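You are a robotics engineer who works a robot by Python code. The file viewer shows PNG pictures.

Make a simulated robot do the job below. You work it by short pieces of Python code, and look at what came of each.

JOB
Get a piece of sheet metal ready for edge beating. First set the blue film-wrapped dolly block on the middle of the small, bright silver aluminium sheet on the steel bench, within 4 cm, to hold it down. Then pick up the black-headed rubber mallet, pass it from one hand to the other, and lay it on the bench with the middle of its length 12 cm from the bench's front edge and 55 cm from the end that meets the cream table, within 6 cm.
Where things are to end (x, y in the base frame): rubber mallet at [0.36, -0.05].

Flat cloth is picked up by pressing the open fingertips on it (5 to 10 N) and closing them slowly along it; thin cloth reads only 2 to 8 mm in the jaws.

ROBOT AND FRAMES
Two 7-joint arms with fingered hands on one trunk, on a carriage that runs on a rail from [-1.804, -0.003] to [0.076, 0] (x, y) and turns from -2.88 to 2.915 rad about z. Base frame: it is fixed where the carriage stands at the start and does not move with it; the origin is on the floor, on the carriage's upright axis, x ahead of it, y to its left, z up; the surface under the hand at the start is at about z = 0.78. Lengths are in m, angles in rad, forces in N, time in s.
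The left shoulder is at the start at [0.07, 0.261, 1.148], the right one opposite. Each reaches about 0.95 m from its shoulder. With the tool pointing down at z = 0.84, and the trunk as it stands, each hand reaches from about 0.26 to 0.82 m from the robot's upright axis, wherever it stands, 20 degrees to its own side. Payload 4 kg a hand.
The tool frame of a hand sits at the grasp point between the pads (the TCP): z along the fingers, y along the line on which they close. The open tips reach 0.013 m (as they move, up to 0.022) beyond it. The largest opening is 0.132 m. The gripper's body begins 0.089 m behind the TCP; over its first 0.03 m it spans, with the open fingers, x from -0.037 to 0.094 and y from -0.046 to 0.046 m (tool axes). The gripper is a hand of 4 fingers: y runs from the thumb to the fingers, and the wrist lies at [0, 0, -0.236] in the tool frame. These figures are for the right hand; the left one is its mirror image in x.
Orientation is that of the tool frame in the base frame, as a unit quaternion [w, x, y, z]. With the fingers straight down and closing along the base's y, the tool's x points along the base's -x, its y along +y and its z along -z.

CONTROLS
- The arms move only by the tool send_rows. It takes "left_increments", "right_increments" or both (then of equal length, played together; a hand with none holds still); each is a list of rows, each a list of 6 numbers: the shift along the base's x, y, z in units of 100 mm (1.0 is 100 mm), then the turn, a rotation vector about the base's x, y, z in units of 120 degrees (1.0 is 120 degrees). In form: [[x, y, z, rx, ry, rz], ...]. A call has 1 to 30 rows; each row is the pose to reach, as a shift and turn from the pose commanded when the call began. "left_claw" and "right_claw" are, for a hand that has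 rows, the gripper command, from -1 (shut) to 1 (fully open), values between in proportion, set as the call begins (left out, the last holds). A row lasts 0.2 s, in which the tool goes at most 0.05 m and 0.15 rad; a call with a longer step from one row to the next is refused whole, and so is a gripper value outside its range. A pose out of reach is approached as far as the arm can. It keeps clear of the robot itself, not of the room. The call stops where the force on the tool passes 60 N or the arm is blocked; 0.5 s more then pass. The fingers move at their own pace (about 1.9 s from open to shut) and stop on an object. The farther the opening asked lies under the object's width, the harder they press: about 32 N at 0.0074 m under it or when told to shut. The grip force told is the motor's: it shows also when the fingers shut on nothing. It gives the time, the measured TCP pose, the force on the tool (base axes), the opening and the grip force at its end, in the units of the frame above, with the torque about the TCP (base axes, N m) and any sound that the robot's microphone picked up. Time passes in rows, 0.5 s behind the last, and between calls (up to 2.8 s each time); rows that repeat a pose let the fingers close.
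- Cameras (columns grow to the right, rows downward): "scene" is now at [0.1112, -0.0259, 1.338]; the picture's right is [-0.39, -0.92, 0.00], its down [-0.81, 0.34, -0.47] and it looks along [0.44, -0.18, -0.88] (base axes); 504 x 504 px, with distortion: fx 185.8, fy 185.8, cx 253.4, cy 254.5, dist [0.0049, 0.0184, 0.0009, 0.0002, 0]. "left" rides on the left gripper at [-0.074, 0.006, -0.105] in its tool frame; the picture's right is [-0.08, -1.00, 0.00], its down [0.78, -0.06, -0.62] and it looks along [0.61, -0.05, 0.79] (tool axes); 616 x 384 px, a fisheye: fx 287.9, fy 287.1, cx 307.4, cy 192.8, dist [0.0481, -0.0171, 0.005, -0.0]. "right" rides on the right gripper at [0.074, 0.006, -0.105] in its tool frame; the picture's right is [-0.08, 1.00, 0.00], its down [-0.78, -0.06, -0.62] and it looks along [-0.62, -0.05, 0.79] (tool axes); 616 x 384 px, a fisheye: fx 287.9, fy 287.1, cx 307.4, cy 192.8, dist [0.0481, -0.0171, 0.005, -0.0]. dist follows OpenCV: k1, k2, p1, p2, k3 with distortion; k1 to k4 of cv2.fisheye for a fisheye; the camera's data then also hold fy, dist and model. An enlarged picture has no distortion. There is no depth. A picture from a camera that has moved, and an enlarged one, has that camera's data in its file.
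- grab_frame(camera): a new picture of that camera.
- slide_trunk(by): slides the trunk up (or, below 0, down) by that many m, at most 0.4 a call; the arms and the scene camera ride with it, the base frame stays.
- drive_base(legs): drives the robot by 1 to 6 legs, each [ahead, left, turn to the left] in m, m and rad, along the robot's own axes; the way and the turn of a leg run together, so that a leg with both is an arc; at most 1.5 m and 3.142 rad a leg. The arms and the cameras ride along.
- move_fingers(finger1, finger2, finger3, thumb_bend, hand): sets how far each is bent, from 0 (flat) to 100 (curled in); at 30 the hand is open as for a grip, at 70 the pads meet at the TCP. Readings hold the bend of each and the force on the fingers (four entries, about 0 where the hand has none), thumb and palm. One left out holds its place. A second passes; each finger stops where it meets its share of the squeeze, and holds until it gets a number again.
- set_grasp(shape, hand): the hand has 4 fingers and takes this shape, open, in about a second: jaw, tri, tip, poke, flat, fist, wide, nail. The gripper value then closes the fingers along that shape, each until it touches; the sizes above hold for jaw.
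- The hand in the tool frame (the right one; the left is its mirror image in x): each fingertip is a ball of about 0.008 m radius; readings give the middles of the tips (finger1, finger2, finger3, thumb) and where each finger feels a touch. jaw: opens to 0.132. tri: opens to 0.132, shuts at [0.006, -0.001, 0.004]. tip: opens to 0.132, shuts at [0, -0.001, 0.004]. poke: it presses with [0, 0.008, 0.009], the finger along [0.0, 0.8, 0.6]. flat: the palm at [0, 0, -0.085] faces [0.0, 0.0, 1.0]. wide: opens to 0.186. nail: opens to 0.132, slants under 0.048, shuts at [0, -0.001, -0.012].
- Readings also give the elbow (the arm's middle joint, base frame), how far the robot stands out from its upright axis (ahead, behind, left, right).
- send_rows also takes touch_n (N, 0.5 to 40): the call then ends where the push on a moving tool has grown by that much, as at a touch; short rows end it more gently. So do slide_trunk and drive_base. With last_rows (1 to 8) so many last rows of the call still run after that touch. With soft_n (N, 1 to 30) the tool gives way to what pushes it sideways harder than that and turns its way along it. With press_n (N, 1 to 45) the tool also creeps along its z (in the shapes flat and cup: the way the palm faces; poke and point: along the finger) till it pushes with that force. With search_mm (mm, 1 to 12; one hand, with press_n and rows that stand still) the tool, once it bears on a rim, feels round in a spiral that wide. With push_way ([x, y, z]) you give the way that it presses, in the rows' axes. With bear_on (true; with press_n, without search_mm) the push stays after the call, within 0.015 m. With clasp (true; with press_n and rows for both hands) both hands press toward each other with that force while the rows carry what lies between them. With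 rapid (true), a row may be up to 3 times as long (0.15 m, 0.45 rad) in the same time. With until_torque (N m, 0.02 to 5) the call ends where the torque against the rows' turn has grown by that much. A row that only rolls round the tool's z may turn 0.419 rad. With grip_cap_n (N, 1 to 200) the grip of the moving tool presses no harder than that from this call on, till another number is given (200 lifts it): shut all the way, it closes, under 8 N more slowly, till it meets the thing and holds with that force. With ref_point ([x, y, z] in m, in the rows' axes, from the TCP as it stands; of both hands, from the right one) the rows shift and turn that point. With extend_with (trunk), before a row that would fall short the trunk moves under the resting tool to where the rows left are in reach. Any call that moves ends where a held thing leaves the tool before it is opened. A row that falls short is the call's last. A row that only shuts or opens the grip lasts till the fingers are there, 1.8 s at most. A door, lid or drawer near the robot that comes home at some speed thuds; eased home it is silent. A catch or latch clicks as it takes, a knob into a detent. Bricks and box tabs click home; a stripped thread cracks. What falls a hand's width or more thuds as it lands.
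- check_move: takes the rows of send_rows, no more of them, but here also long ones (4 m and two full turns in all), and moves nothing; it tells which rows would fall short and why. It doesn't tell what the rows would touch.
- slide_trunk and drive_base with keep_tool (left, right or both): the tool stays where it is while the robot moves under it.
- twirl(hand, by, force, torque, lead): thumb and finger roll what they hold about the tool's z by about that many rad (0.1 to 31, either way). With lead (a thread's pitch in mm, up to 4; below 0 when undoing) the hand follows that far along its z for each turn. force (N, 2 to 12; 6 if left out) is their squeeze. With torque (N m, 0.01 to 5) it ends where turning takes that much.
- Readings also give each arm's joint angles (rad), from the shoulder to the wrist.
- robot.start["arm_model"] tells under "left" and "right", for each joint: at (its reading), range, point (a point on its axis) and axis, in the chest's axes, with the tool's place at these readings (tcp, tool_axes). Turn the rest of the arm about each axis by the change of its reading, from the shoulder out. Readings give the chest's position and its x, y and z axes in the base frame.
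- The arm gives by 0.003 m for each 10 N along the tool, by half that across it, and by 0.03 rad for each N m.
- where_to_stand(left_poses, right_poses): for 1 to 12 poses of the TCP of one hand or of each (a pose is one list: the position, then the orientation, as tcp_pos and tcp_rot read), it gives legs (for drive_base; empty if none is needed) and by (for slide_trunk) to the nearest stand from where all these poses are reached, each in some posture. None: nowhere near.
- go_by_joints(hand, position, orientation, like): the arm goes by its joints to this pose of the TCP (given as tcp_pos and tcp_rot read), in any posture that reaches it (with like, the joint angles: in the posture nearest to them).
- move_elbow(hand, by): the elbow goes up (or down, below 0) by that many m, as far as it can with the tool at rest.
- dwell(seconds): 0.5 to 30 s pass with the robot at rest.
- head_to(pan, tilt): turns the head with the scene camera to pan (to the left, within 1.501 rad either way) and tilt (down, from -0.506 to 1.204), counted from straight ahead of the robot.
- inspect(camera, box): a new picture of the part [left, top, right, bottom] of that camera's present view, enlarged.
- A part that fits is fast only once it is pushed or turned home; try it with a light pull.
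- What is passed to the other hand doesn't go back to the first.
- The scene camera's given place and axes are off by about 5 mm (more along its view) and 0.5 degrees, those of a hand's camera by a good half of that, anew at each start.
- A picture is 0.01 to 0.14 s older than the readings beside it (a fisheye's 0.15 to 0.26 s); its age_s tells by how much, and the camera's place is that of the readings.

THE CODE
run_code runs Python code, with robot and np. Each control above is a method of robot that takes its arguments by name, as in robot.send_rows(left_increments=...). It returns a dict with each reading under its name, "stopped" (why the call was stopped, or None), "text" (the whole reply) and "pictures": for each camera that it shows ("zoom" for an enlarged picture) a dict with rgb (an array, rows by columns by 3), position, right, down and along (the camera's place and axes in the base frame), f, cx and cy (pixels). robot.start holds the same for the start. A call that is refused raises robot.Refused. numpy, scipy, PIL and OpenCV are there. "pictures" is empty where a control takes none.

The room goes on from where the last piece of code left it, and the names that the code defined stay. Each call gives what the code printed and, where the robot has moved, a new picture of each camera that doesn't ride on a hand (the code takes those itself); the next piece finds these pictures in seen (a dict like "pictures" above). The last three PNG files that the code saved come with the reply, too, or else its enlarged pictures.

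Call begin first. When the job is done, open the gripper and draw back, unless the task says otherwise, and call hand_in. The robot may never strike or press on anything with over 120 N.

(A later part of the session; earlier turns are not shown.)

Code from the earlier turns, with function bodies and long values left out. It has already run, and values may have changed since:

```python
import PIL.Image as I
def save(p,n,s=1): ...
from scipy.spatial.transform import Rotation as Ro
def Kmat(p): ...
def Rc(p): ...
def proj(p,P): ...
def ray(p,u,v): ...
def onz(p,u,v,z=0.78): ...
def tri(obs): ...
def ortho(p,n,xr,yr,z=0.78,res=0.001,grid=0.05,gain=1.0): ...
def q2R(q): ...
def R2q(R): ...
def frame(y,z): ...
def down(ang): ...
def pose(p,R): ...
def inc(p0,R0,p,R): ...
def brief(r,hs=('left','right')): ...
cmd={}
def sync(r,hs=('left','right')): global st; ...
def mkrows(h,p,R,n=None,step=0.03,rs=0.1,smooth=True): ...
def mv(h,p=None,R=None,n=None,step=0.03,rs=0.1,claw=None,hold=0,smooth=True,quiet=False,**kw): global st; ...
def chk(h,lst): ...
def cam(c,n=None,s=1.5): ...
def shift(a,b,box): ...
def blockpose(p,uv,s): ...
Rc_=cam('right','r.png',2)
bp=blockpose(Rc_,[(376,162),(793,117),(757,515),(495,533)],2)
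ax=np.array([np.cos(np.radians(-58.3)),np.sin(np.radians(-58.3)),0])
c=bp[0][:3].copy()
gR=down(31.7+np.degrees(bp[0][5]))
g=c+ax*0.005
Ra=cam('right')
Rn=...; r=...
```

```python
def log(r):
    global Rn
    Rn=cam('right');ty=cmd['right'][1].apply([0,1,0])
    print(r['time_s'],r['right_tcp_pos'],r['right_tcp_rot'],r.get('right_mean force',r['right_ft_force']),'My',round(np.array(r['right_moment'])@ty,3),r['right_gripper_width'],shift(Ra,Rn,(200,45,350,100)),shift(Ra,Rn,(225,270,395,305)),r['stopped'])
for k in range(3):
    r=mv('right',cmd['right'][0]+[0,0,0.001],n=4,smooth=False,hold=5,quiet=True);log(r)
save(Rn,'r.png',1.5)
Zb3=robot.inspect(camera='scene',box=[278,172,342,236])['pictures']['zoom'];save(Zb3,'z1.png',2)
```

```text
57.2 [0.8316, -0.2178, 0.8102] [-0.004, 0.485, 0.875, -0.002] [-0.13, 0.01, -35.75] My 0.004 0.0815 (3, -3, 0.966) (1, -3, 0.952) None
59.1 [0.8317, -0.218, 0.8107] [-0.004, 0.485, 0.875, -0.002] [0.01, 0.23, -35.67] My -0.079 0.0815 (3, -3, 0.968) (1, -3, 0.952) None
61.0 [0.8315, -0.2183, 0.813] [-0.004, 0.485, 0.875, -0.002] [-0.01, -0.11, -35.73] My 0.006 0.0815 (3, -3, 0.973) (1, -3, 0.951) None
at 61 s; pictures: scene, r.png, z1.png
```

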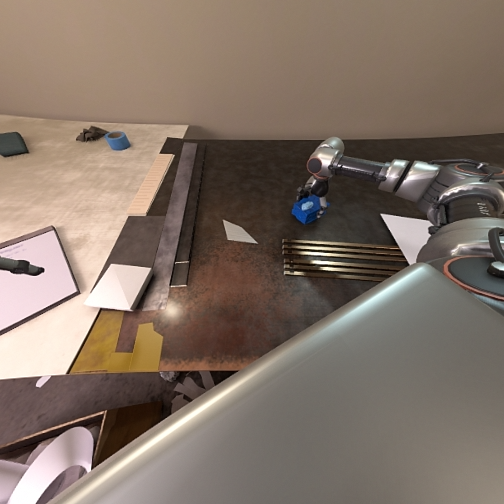

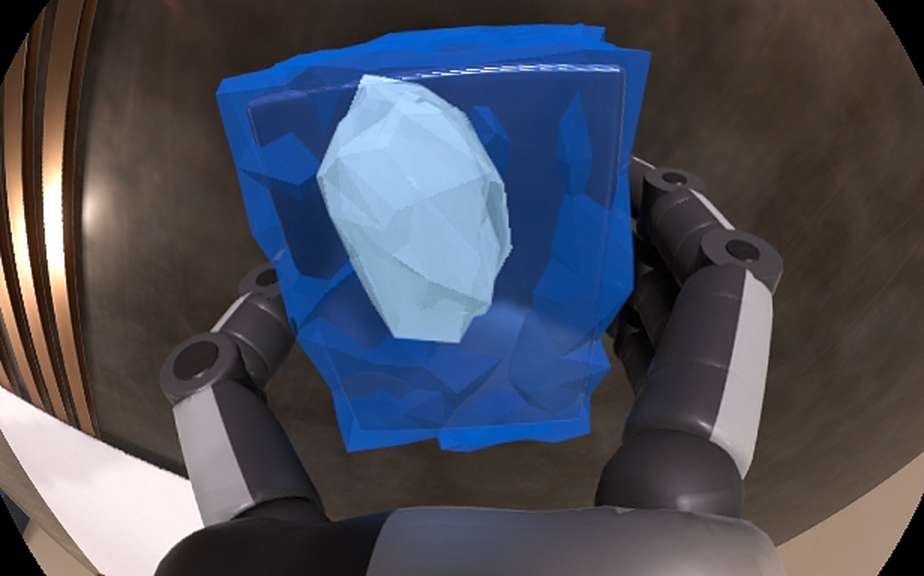

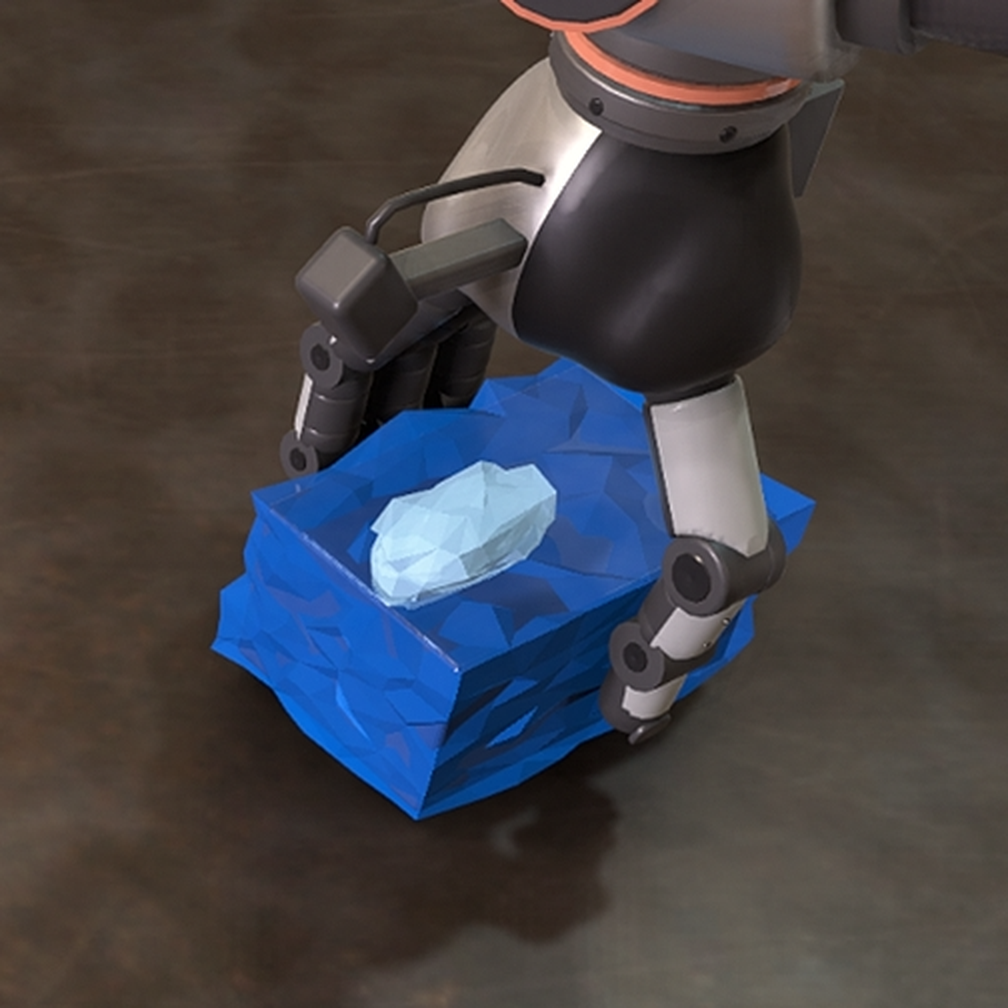

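```python
chk('right',[([0.80,-0.05,0.825],cmd['right'][1]),([0.721,0.092,0.825],cmd['right'][1]),([0.721,0.092,0.80],cmd['right'][1]),([0.721,0.092,0.92],cmd['right'][1])])
r=mv('right',cmd['right'][0]+[0,0,0.005],n=10,hold=3,quiet=True);log(r)
p=cmd['right'][0]
r=mv('right',[0.825,-0.17,p[2]],n=20,hold=2,quiet=True);log(r)
save(Rn,'r.png',1.5)
```

```text
every row is in reach
right fingertips at the last pose, as now bent (base frame): [[0.749, 0.139, 0.929], [0.761, 0.119, 0.929], [0.774, 0.1, 0.928], [0.676, 0.066, 0.93]]
64.7 [0.8277, -0.2166, 0.8324] [-0.003, 0.485, 0.875, -0.001] [-0.04, 0.15, -35.4] My -0.042 0.0817 (9, -8, 0.96) (2, -8, 0.727) None
69.2 [0.8279, -0.1705, 0.8309] [-0.003, 0.485, 0.875, -0.002] [0.16, -0.53, -35.4] My -0.028 0.0817 (9, -8, 0.952) (2, -8, 0.723) None
at 69 s; pictures: scene, r.png
```

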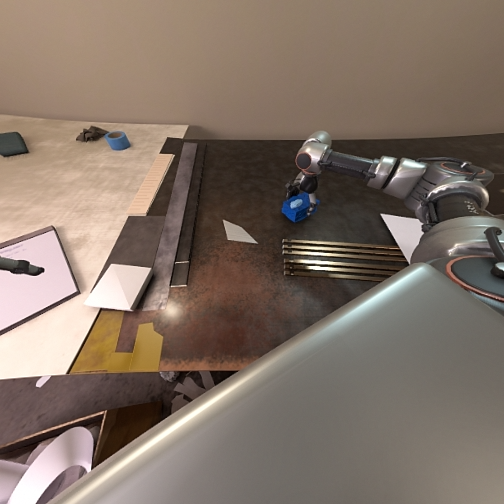

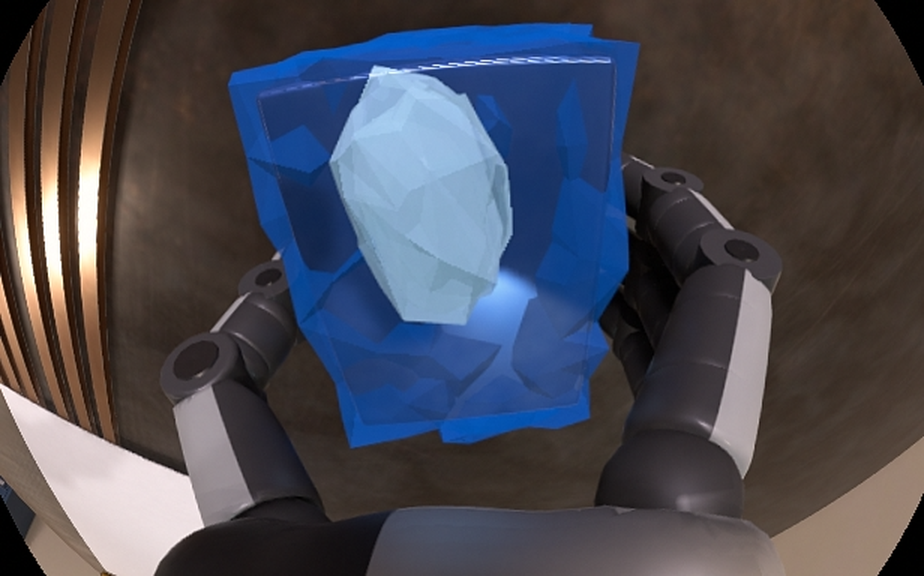

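```python
z=cmd['right'][0][2]
r=mv('right',[0.805,-0.08,z],n=28,hold=2,quiet=True);log(r)
s=shift(Ra,Rn,(200,45,350,100))
if abs(s[0]-9)<=2 and abs(s[1]+8)<=2 and not r['stopped']:
    r=mv('right',[0.768,0.005,z],n=28,hold=2,quiet=True);log(r)
save(Rn,'r.png',1.5)
```

```text
76.0 [0.8035, -0.0809, 0.8333] [-0.003, 0.485, 0.875, -0.002] [0.02, 0.05, -35.43] My -0.059 0.0817 (9, -9, 0.959) (2, -8, 0.716) None
82.7 [0.7672, 0.0055, 0.8305] [-0.003, 0.485, 0.875, -0.002] [-0.11, -0.26, -35.71] My -0.03 0.0817 (9, -9, 0.943) (2, -10, 0.681) None
at 83 s; pictures: scene, r.png
```

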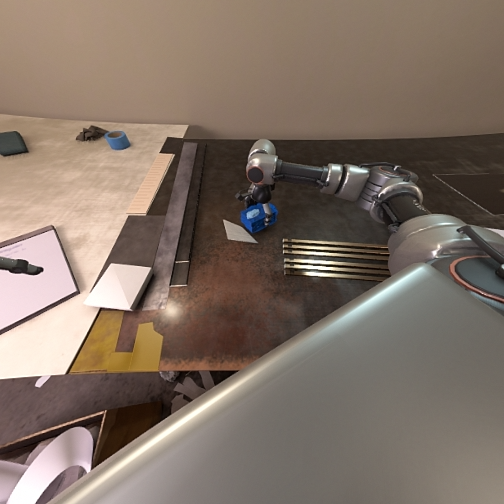

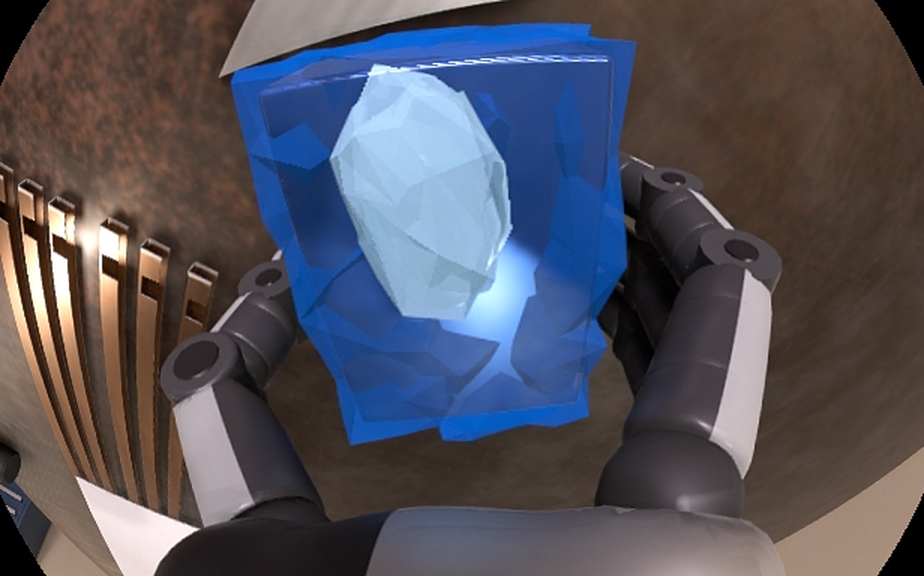

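```python
print(onz(Rn,221/1.5,77/1.5))
r=mv('right',[0.724,0.090,0.832],n=28,hold=2,quiet=True);log(r)
p=cmd['right'][0]
r=mv('right',p+[0,0,-0.018],n=18,hold=2,quiet=True);log(r)
save(Rn,'r.png',1.5)
Z4=robot.inspect(camera='scene',box=[200,185,284,269])['pictures']['zoom'];save(Z4,'z1.png',2)
```

```text
[0.6632 0.0117 0.78  ]
90.1 [0.7234, 0.0901, 0.8308] [-0.003, 0.485, 0.875, -0.002] [-0.04, 0.21, -35.61] My -0.005 0.0817 (9, -10, 0.952) (1, -10, 0.649) None
94.8 [0.725, 0.0901, 0.8177] [-0.003, 0.485, 0.875, 0.005] [0.96, 0.55, -29.86] My 0.21 0.0817 (8, -7, 0.956) (2, -13, 0.71) None
at 95 s; pictures: scene, r.png, z1.png
```

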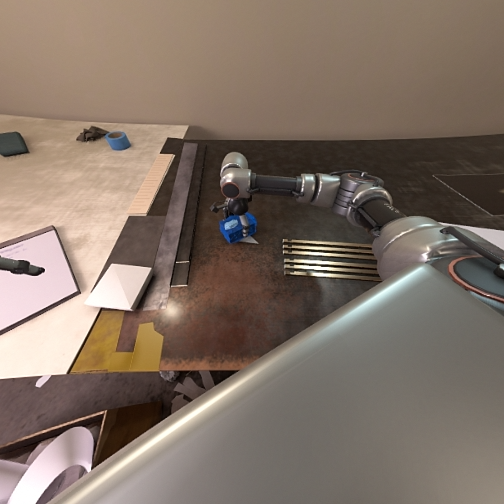

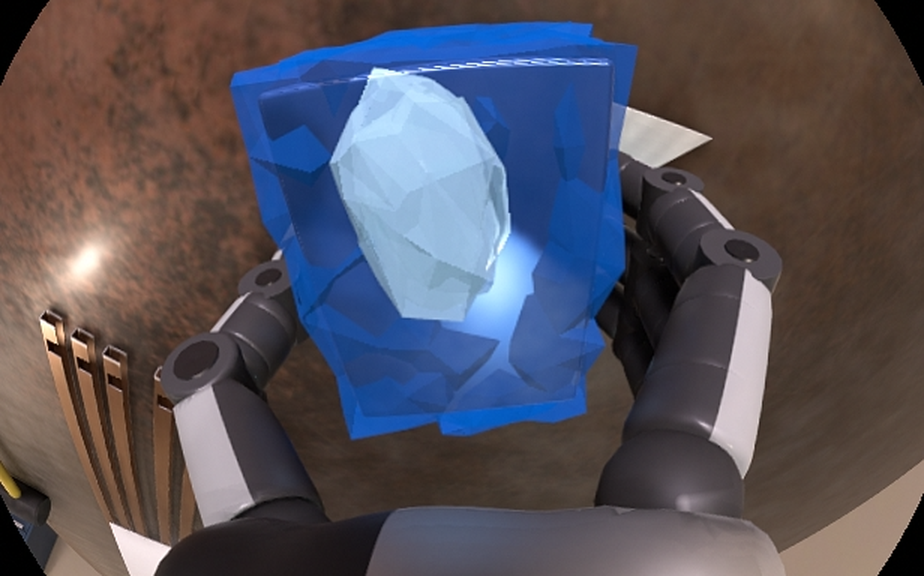

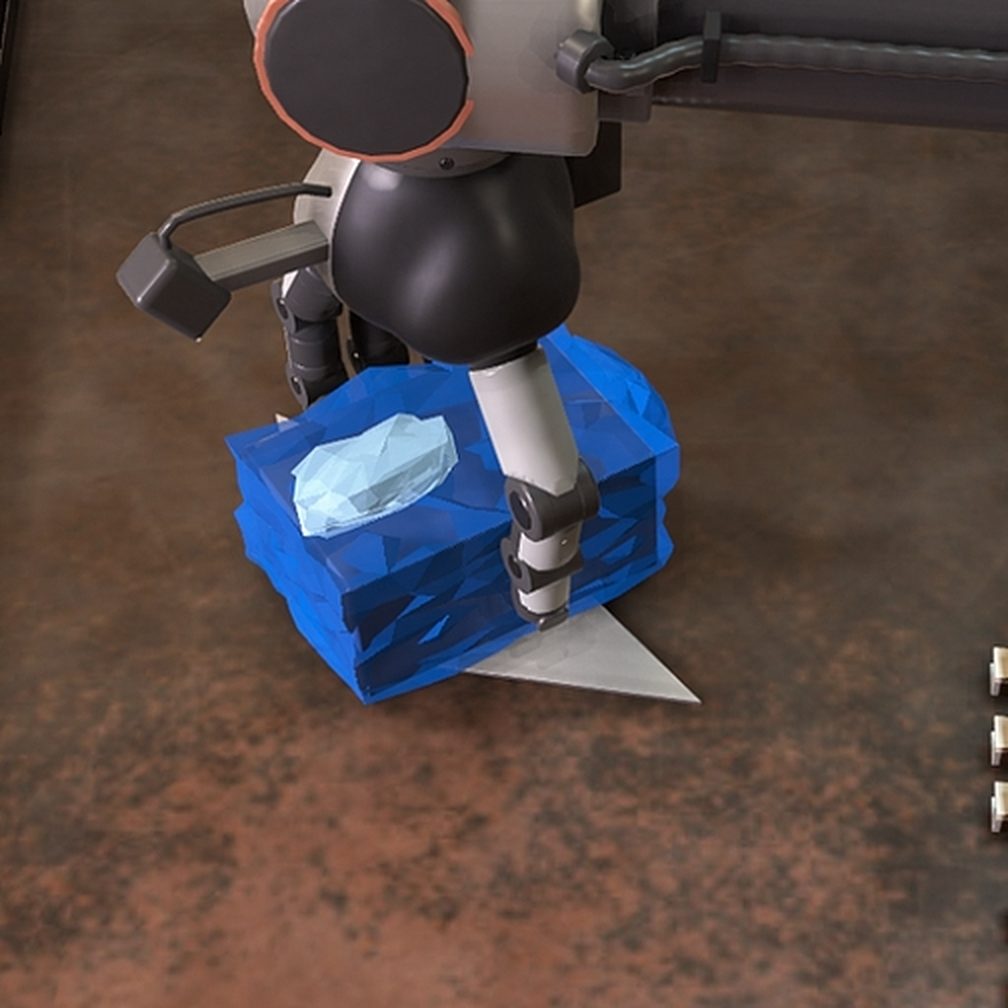

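```python
for k in range(8):
    f=r.get('right_mean force',r['right_ft_force'])[2]
    if f>-4: break
    r=mv('right',cmd['right'][0]+[0,0,-min(0.005,-f*0.0003)],n=4,smooth=False,hold=3,quiet=True);log(r)
r=mv('right',n=6,claw=1)
r=mv('right',cmd['right'][0]+[0,0,0.12],n=14,hold=2)
R5=cam('right','r.png',2)
Z4=robot.inspect(camera='scene',box=[200,185,284,269])['pictures']['zoom'];save(Z4,'z1.png',2)
```

```text
97.0 [0.7253, 0.0917, 0.8142] [0.001, 0.485, 0.875, 0.009] [0.33, -2.05, -18.64] My 0.114 0.0815 (7, -6, 0.951) (2, -13, 0.746) None
99.4 [0.725, 0.0906, 0.8137] [0.003, 0.484, 0.875, 0.014] [-1.74, -1.73, -9.5] My 0.103 0.0809 (5, -6, 0.967) (1, -12, 0.776) None
101.5 [0.7246, 0.0906, 0.8135] [0.004, 0.485, 0.875, 0.013] [1.49, -2.49, -1.59] My 0.089 0.0809 (6, -6, 0.954) (1, -12, 0.788) None
t 106.2 stopped: None
  right p [0.7245, 0.0906, 0.8153] q [-0.001, 0.485, 0.875, 0.002] F [-0.7, -0.5, 0.2] M [0.01, 0.02, 0.02] w 0.1314 gf 0.0 ff [0.0, 0.1, 0.0, 0.0, 0.0, 0.1] 
     j [1.166, 0.663, -1.312, 1.728, 1.258, -1.614, 0.958] elb [0.6119, -0.2361, 1.0461]
   right joints allow a turn about the tool's z of: [2.269, -4.014]
t 109.5 stopped: None
  right p [0.725, 0.091, 0.9208] q [0.0, 0.485, 0.875, 0.003] F [0.0, -0.3, 0.2] M [-0.03, -0.01, -0.03] w 0.1314 gf 0.0 ff [0.0, 0.0, 0.0, 0.1, 0.1, 0.0] 
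     j [1.318, 0.672, -1.23, 1.778, 1.408, -1.78, 0.998] elb [0.6263, -0.2325, 1.0916]
   right joints allow a turn about the tool's z of: [1.92, -4.014]
at 110 s; pictures: scene, r.png, z1.png
```

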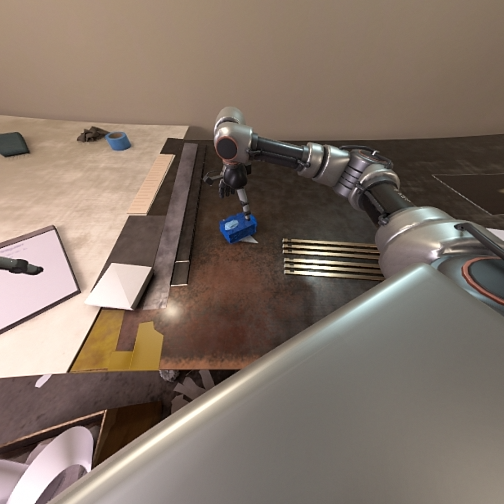

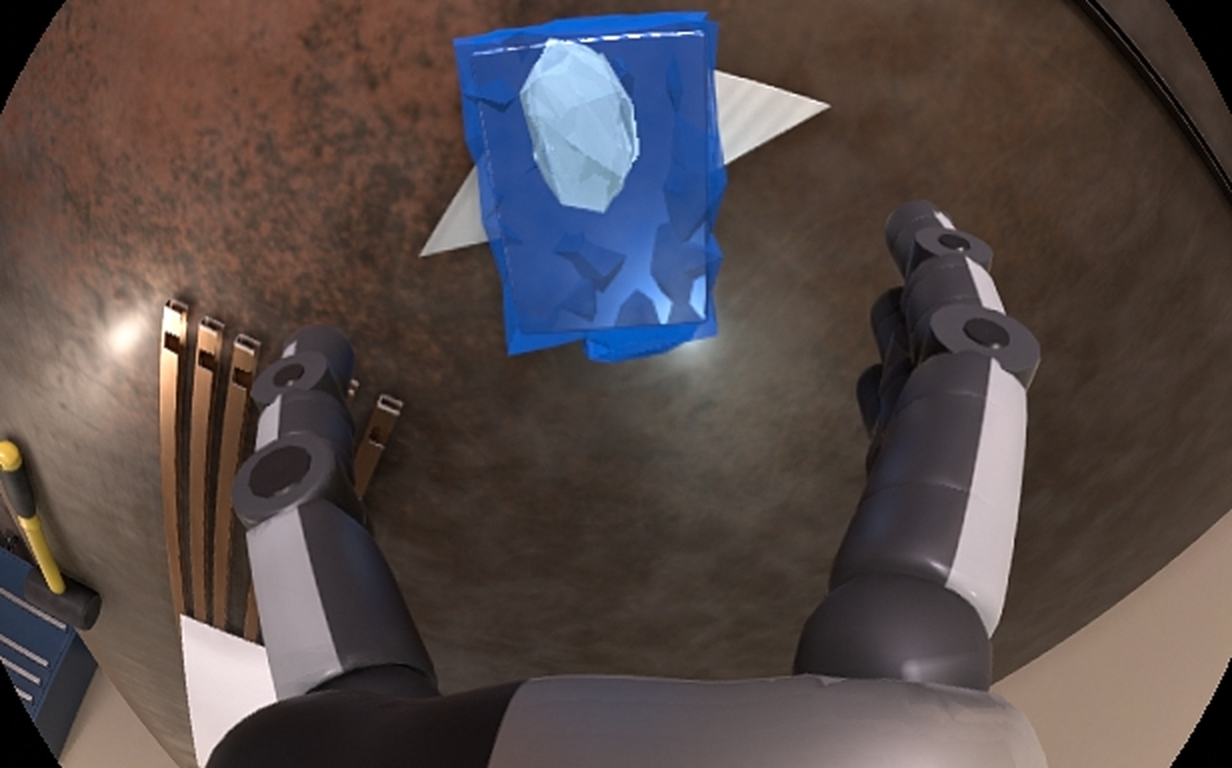

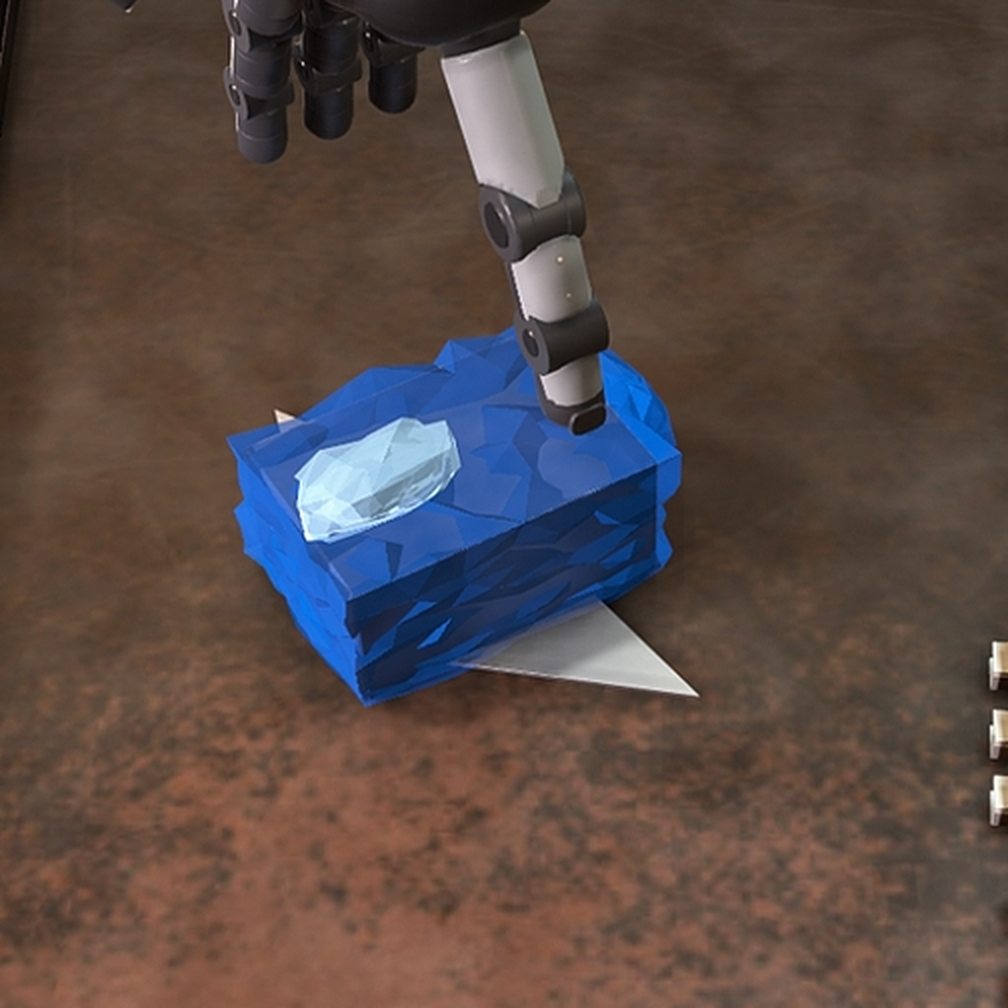

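```python
print(blockpose(R5,[(471,55),(704,33),(705,319),(522,334)],2), onz(R5,420/2,256/2),onz(R5,831/2,106/2))
r=mv('right',[0.66,0.0,1.0],down(40))
r=robot.drive_base(legs=[[0,0,-0.5],[-0.12,0,0]]);sync(r);brief(r);print(r['robot x, y, heading'],r['chest position'])
robot.head_to(pan=-0.7,tilt=0.95)
S3=cam('scene','s.png',2)
```

```text
(array([0.7187, 0.0939, 0.8322, 0.0215, 0.0504, 0.0029]), np.float64(0.5914833344875206)) [0.6602 0.013  0.78  ] [0.7924 0.1645 0.78  ]
t 111.3 stopped: None
  right p [0.6614, -0.0019, 0.9983] q [-0.001, 0.424, 0.906, -0.003] F [-1.2, 0.7, -0.6] M [0.02, -0.01, -0.01] w 0.1314 gf 0.0 ff [0.0, 0.0, 0.1, 0.1, 0.0, 0.1] 
     j [1.489, 0.951, -1.244, 2.14, 1.676, -1.817, 1.0] elb [0.605, -0.3307, 1.1531]
   right joints allow a turn about the tool's z of: [1.92, -4.014]
t 114.6 stopped: None
  left p [0.4553, 0.3301, 1.0319] q [-0.003, -0.004, 1.0, 0.0] F [-0.5, -0.1, 0.5] M [0.01, 0.01, -0.01] w 0.1321 gf 0.1 ff [0.0, 0.0, 0.0, 0.0, 0.0, 0.0] 
     j [1.634, 1.04, -1.36, 1.752, -1.485, 1.829, -0.838] elb [0.2377, 0.5664, 1.18]
  right p [0.4738, -0.2841, 0.997] q [-0.002, 0.635, 0.773, -0.003] F [0.0, 0.1, 0.6] M [0.03, -0.05, 0.0] w 0.1314 gf 0.0 ff [0.1, 0.1, 0.0, 0.0, 0.0, 0.0] 
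     j [1.489, 0.949, -1.244, 2.138, 1.676, -1.819, 1.0] elb [0.2657, -0.5484, 1.1536]
[-0.0453, -0.0004, 0.003] [-0.0447, 0.0, 1.1624]
at 116 s; pictures: scene, s.png
```

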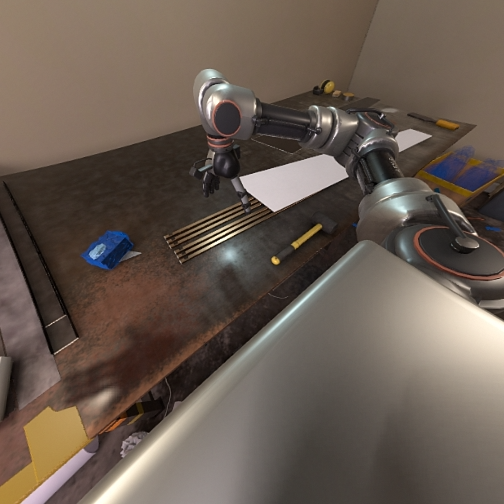

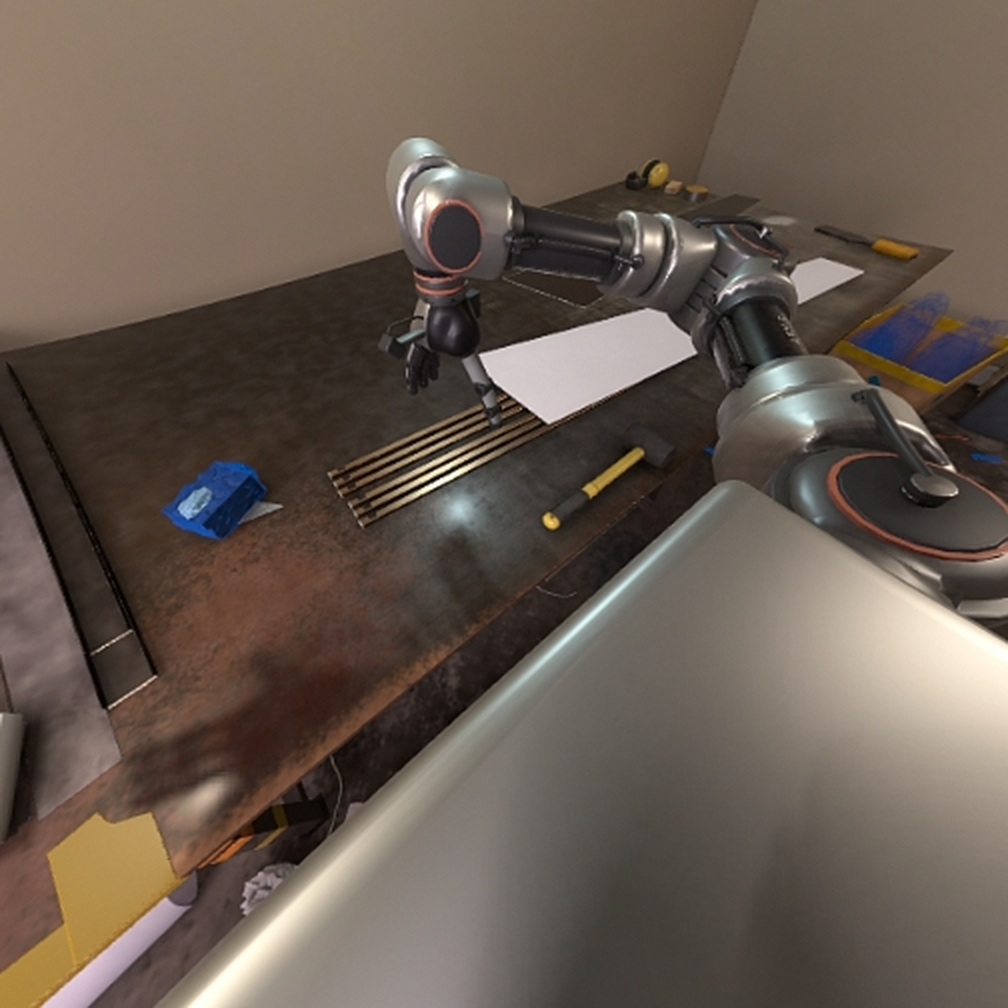

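```python
Zm=robot.inspect(camera='scene',box=[262,196,346,280])['pictures']['zoom'];save(Zm,'z1.png',2)
chk('right',[([0.31,-0.55,0.97],down(0)),([0.31,-0.58,0.8],down(0))])
r=mv('right',[0.33,-0.55,1.0],down(0),hold=2)
M1=cam('right','r.png',2)
```

```text
every row is in reach
right fingertips at the last pose, as now bent (base frame): [[0.382, -0.557, 0.796], [0.382, -0.58, 0.796], [0.382, -0.603, 0.797], [0.232, -0.58, 0.798]]
t 119.3 stopped: None
  right p [0.3278, -0.5505, 1.0006] q [-0.001, 0.707, 0.707, 0.0] F [0.4, 0.3, 0.4] M [-0.02, 0.02, 0.03] w 0.1314 gf 0.0 ff [0.0, 0.0, 0.1, 0.0, 0.0, 0.0] 
     j [1.374, 1.726, -1.152, 2.236, 1.738, -1.728, 0.529] elb [0.0003, -0.6335, 1.1829]
   right joints allow a turn about the tool's z of: [2.443, -3.491]
at 119 s; pictures: scene, z1.png, r.png
```

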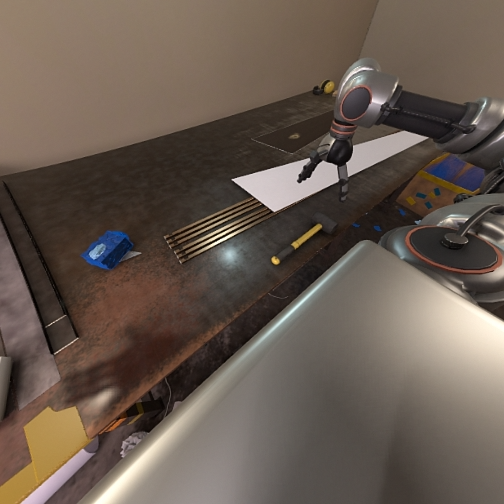

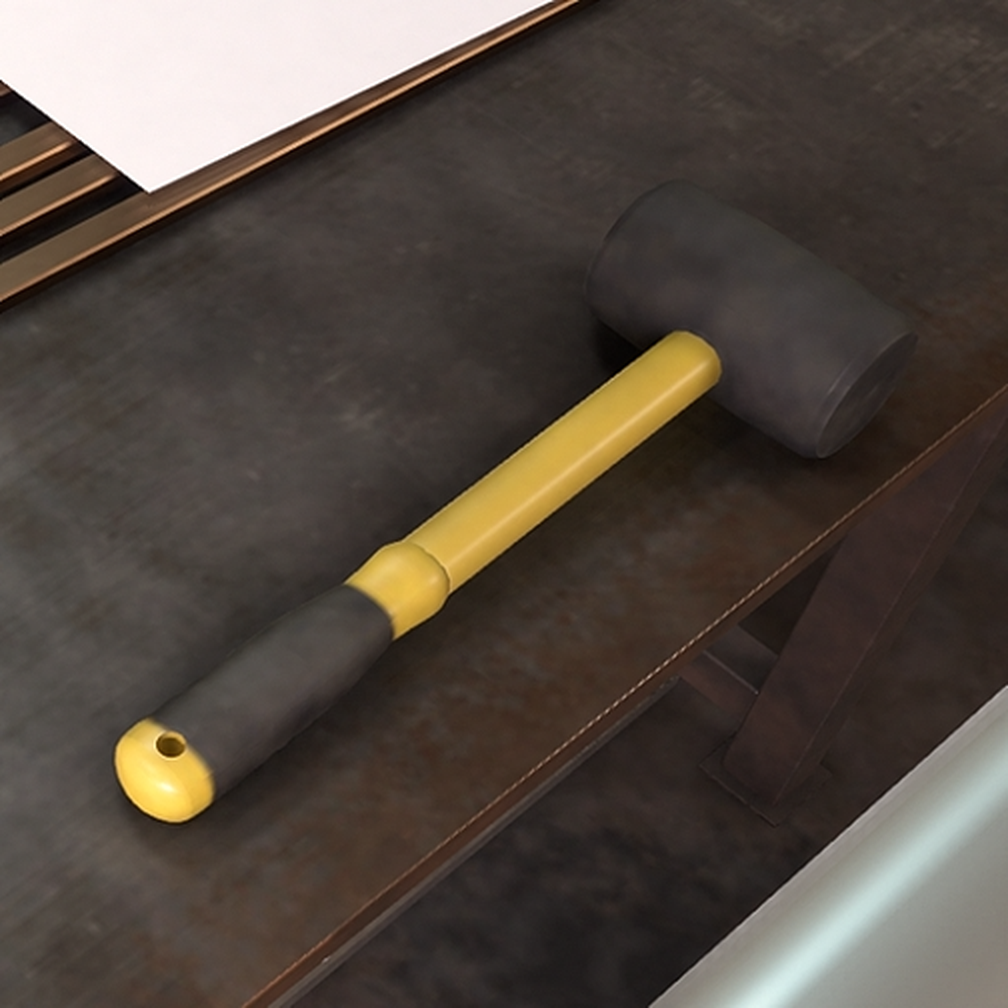

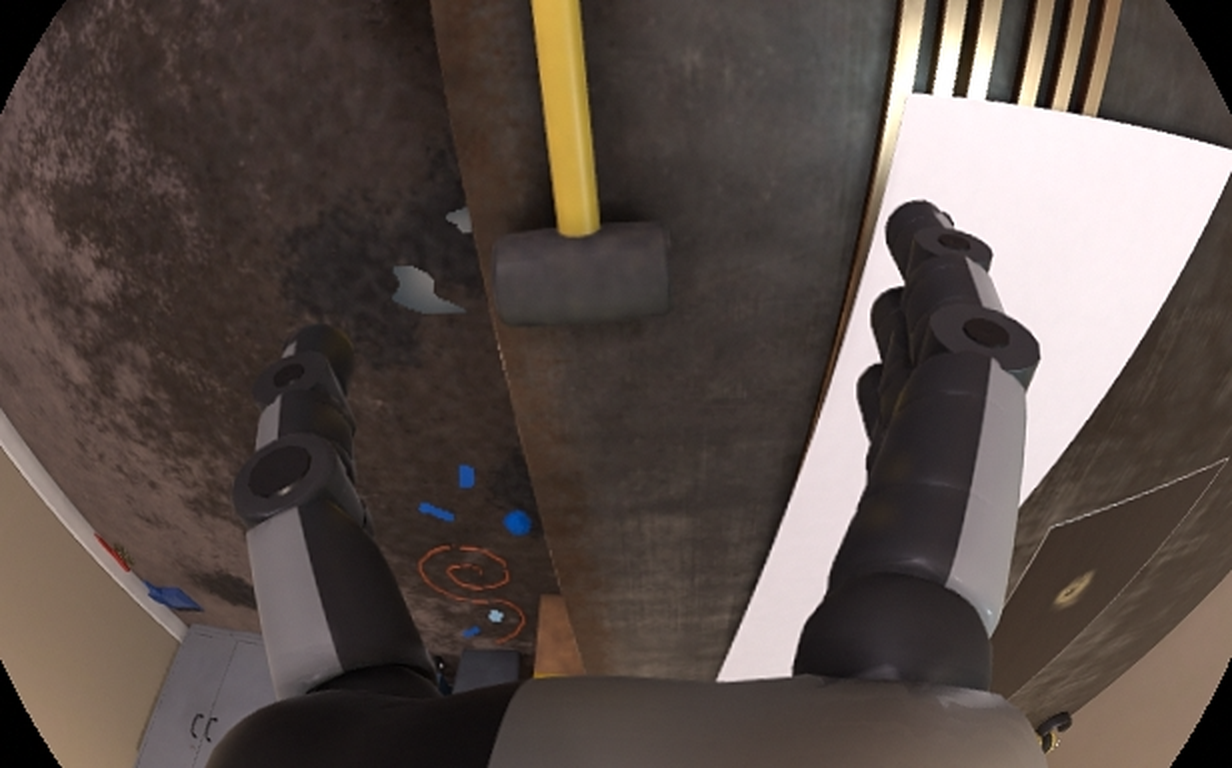

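```python
r=mv('right',[0.31,-0.40,1.0],down(0),hold=3)
M2=cam('right','r.png',2)
a=ortho(M1,'o.png',(0.2,0.42),(-0.75,-0.28),z=0.81,res=0.0004,grid=0.02,gain=1.5)
b=ortho(M2,'o.png',(0.2,0.42),(-0.75,-0.28),z=0.80,res=0.0004,grid=0.02,gain=1.5)
I.fromarray(np.vstack([a,b])).save('o.png')
```

```text
t 123.8 stopped: None
  right p [0.3132, -0.4136, 0.9999] q [-0.001, 0.707, 0.707, 0.0] F [0.4, 1.1, 0.6] M [-0.04, 0.01, 0.02] w 0.1314 gf 0.0 ff [0.1, 0.0, 0.1, 0.0, 0.0, 0.0] 
     j [-0.033, 2.553, -0.145, 2.508, 2.211, -0.74, 0.585] elb [0.0681, -0.4719, 1.468]
   right hand out of reach, approached as far as the arm can: row 7 (row 7: joint 2, 4 at its end (1 is at the shoulder); short by 0.008 m and 0.0 rad) | right joints allow a turn about the tool's z of: [2.443, -3.491]
at 124 s; pictures: scene, r.png, o.png
```

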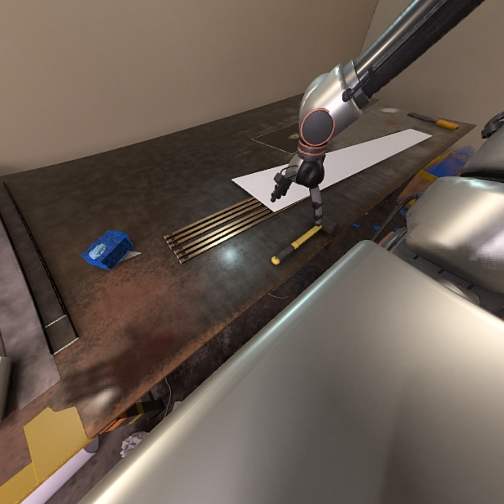

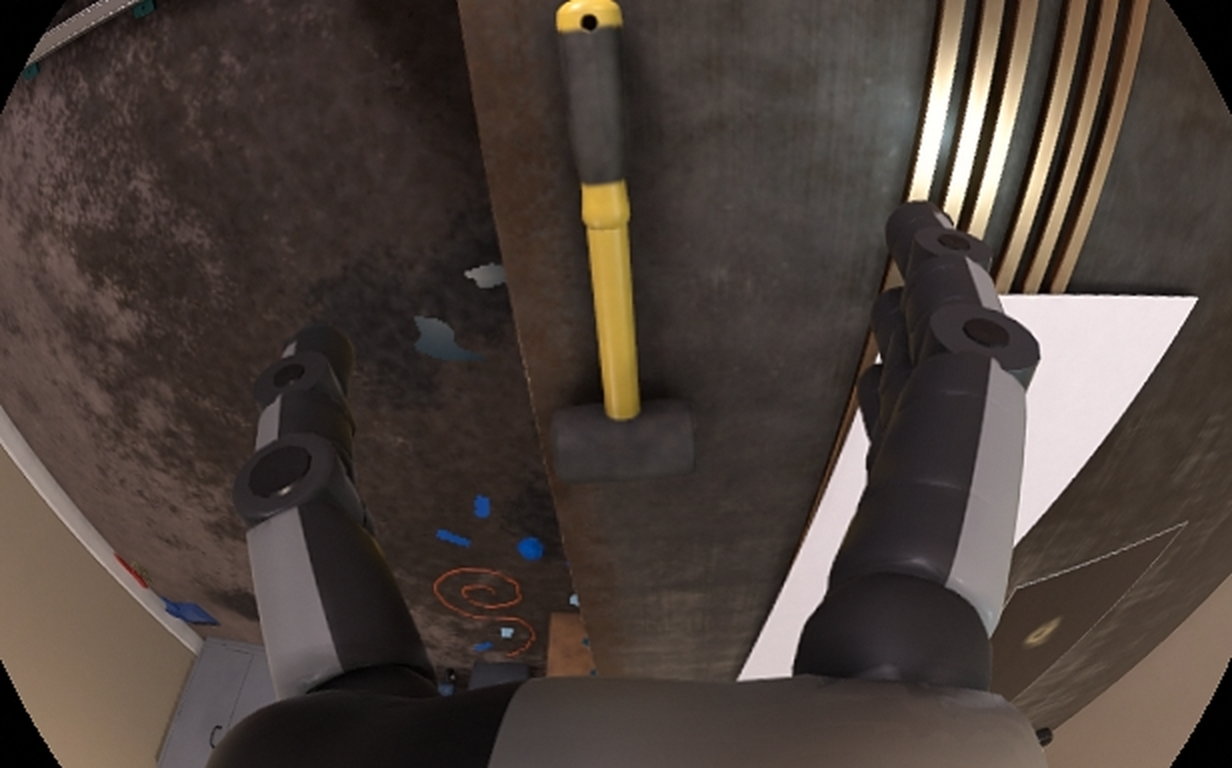

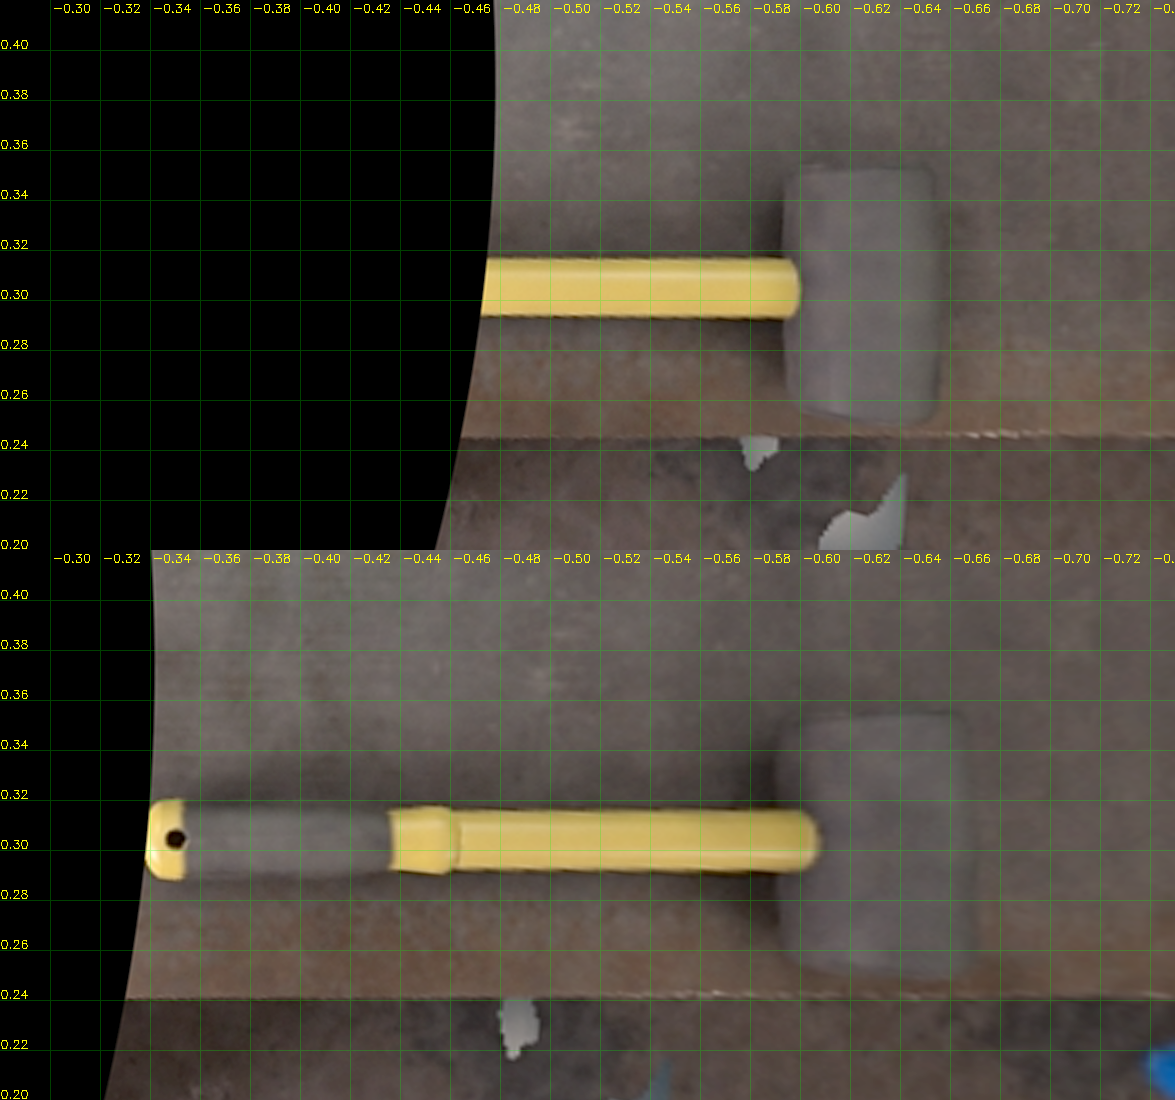

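```python
print(tri([(Zm,170/2,743/2),(M2,590/2,22/2)]))
print(tri([(M1,579/2,237/2),(M2,623/2,420/2)]))
r=robot.drive_base(legs=[[-0.16,0,0]]);sync(r);print(r['robot x, y, heading'])
r=mv('right',[0.3045,-0.558,0.95],down(0),hold=2,step=0.02)
RxP=Ro.from_rotvec([np.pi/2,0,0])
RH=RxP*down(0);LH=RxP.inv()*down(0)
chk('right',[([0.3045,-0.558,0.805],down(0)),([0.3045,-0.558,0.9],down(0)),([0.36,-0.3,0.93],down(0)),([0.36,-0.03,0.93],RH),([0.36,-0.2,0.93],RH)])
chk('left',[([0.36,0.2,1.08],LH),([0.36,-0.03,1.08],LH),([0.36,0.08,1.02],LH),([0.36,-0.05,0.95],Ro.from_rotvec([np.pi/4,0,0])*LH),([0.36,-0.14,0.80],down(0)),([0.36,-0.14,0.95],down(0))])
```

```text
(array([ 0.3027, -0.3526,  0.8088]), [array([-6.4, -0.4]), array([-2.8,  2.9])])
(array([ 0.3045, -0.6017,  0.8071]), [array([-0.1,  0. ]), array([ 0., -0.])])
[-0.2074, 0.0003, 0.0]
t 130.5 stopped: None
  right p [0.3021, -0.5596, 0.9493] q [-0.001, 0.707, 0.707, 0.001] F [0.2, -0.4, -0.5] M [-0.01, 0.01, 0.02] w 0.1314 gf 0.0 ff [0.0, 0.1, 0.1, 0.0, 0.0, 0.0] 
     j [-0.497, 2.211, 0.099, 1.817, 2.077, -1.023, 0.297] elb [-0.0032, -0.5597, 1.3421]
   right joints allow a turn about the tool's z of: [2.967, -3.316]
right hand would fall short: row 4, 5 (row 4: joint 1, 5 at its end (1 is at the shoulder); short by 0.11 m and 0.646 rad; another posture of the arm reaches the last pose; with extend_with the robot looks for a place from which the rows are in reach)
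right fingertips at the last pose, as now bent (base frame): [[0.434, -0.194, 0.954], [0.434, -0.194, 0.931], [0.434, -0.195, 0.908], [0.284, -0.196, 0.93]]
every row is in reach
left fingertips at the last pose, as now bent (base frame): [[0.433, -0.164, 0.945], [0.433, -0.141, 0.945], [0.433, -0.118, 0.945], [0.283, -0.141, 0.946]]
at 130 s; pictures: scene
```

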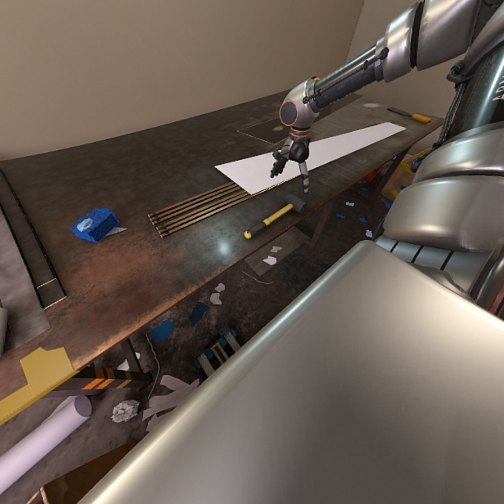

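```python
r=robot.move_elbow(hand='right',by=-0.22);sync(r);brief(r,('right',))
chk('right',[([0.3045,-0.558,0.805],down(0)),([0.3045,-0.558,0.9],down(0)),([0.36,-0.3,0.93],down(0)),([0.36,-0.03,0.93],RH),([0.36,-0.2,0.93],RH)])
M3=cam('right','r.png',2)
```

```text
t 132.1 stopped: None
  right p [0.3024, -0.559, 0.9497] q [-0.001, 0.707, 0.707, 0.0] F [-0.2, -0.4, -0.4] M [-0.04, -0.02, 0.0] w 0.1314 gf 0.1 ff [0.1, 0.0, 0.0, 0.0, 0.0, 0.0] 
     j [-1.115, 1.782, 1.093, 1.843, 1.655, -1.517, 0.457] elb [-0.0371, -0.6211, 1.2026]
   right hand out of reach, approached as far as the arm can: row 1
right hand would fall short: row 4, 5 (row 4: joint 1, 5 at its end (1 is at the shoulder); short by 0.112 m and 0.646 rad; another posture of the arm reaches the last pose; with extend_with the robot looks for a place from which the rows are in reach)
right fingertips at the last pose, as now bent (base frame): [[0.434, -0.194, 0.954], [0.434, -0.194, 0.931], [0.434, -0.195, 0.908], [0.284, -0.197, 0.93]]
at 132 s; pictures: scene, r.png
```

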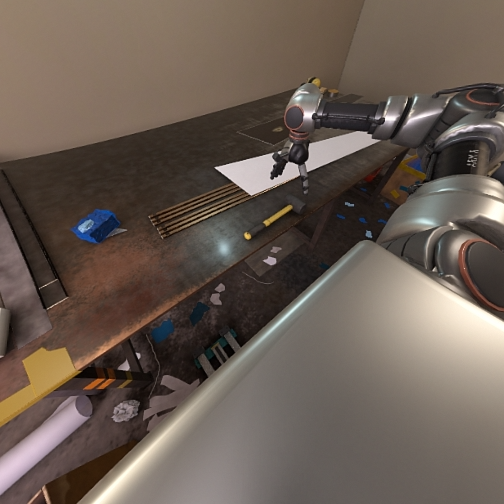

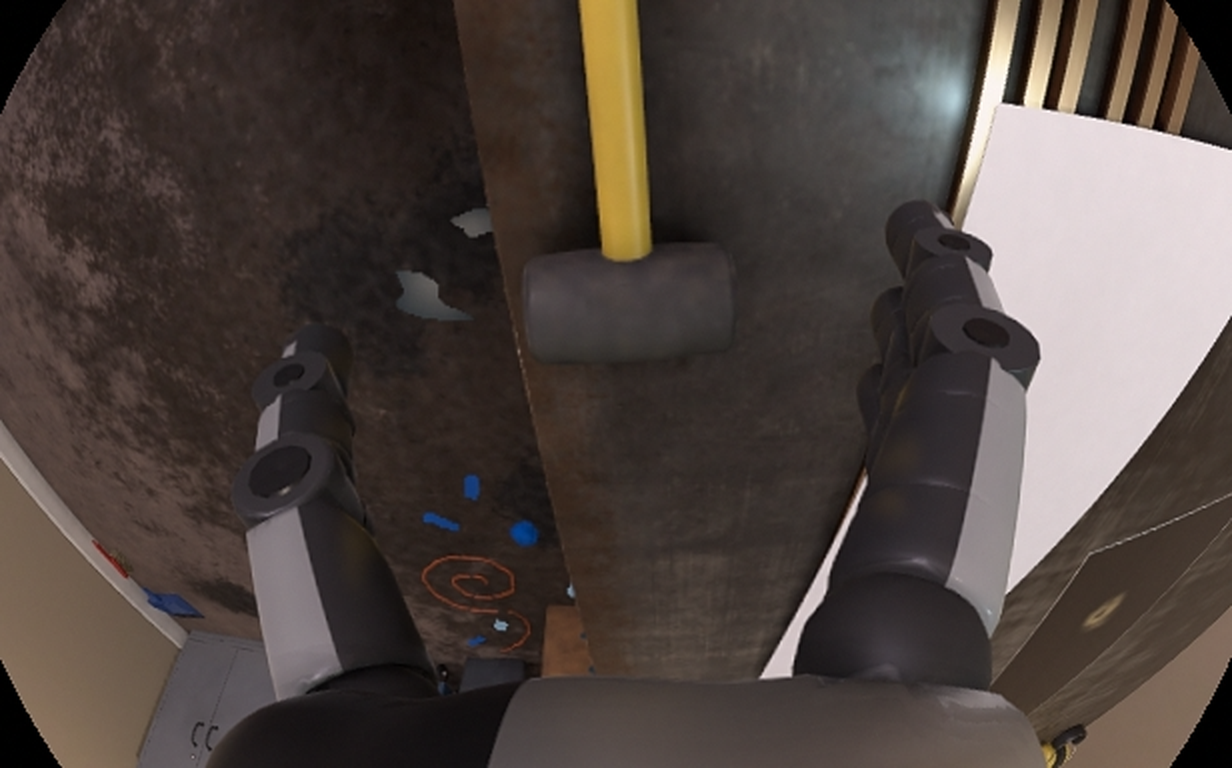

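```python
r=mv('right',[0.3045,-0.558,1.0],down(0))
r=robot.go_by_joints(hand='right',position=[0.3045,-0.558,1.0],orientation=R2q(down(0)),like=[1.2,1.4,-1.15,1.8,1.5,-1.7,0.4]);sync(r);brief(r,('right',))
chk('right',[([0.3045,-0.558,0.805],down(0)),([0.3045,-0.558,0.9],down(0)),([0.36,-0.3,0.93],down(0)),([0.36,-0.03,0.93],RH),([0.36,-0.2,0.93],RH)])
```

```text
t 133.1 stopped: None
  right p [0.3032, -0.5587, 0.9992] q [-0.001, 0.707, 0.707, 0.001] F [-0.1, 0.3, 0.8] M [0.01, 0.01, 0.0] w 0.1314 gf 0.1 ff [0.0, 0.0, 0.1, 0.0, 0.0, 0.0] 
     j [-0.859, 1.822, 0.923, 1.822, 1.744, -1.576, 0.445] elb [-0.0374, -0.613, 1.2273]
   right joints allow a turn about the tool's z of: [2.443, -3.316]
t 137.3 stopped: None
  right p [0.3047, -0.5582, 1.001] q [-0.001, 0.708, 0.707, 0.0] F [0.3, 0.7, 0.9] M [-0.01, 0.01, 0.0] w 0.1314 gf 0.1 ff [0.0, 0.0, 0.0, 0.1, 0.0, 0.1] 
     j [0.901, 1.222, -0.534, 1.82, 1.447, -2.005, 0.463] elb [-0.0063, -0.6057, 1.1007]
every row is in reach
right fingertips at the last pose, as now bent (base frame): [[0.434, -0.194, 0.952], [0.434, -0.194, 0.929], [0.434, -0.195, 0.906], [0.284, -0.197, 0.929]]
at 137 s; pictures: scene
```

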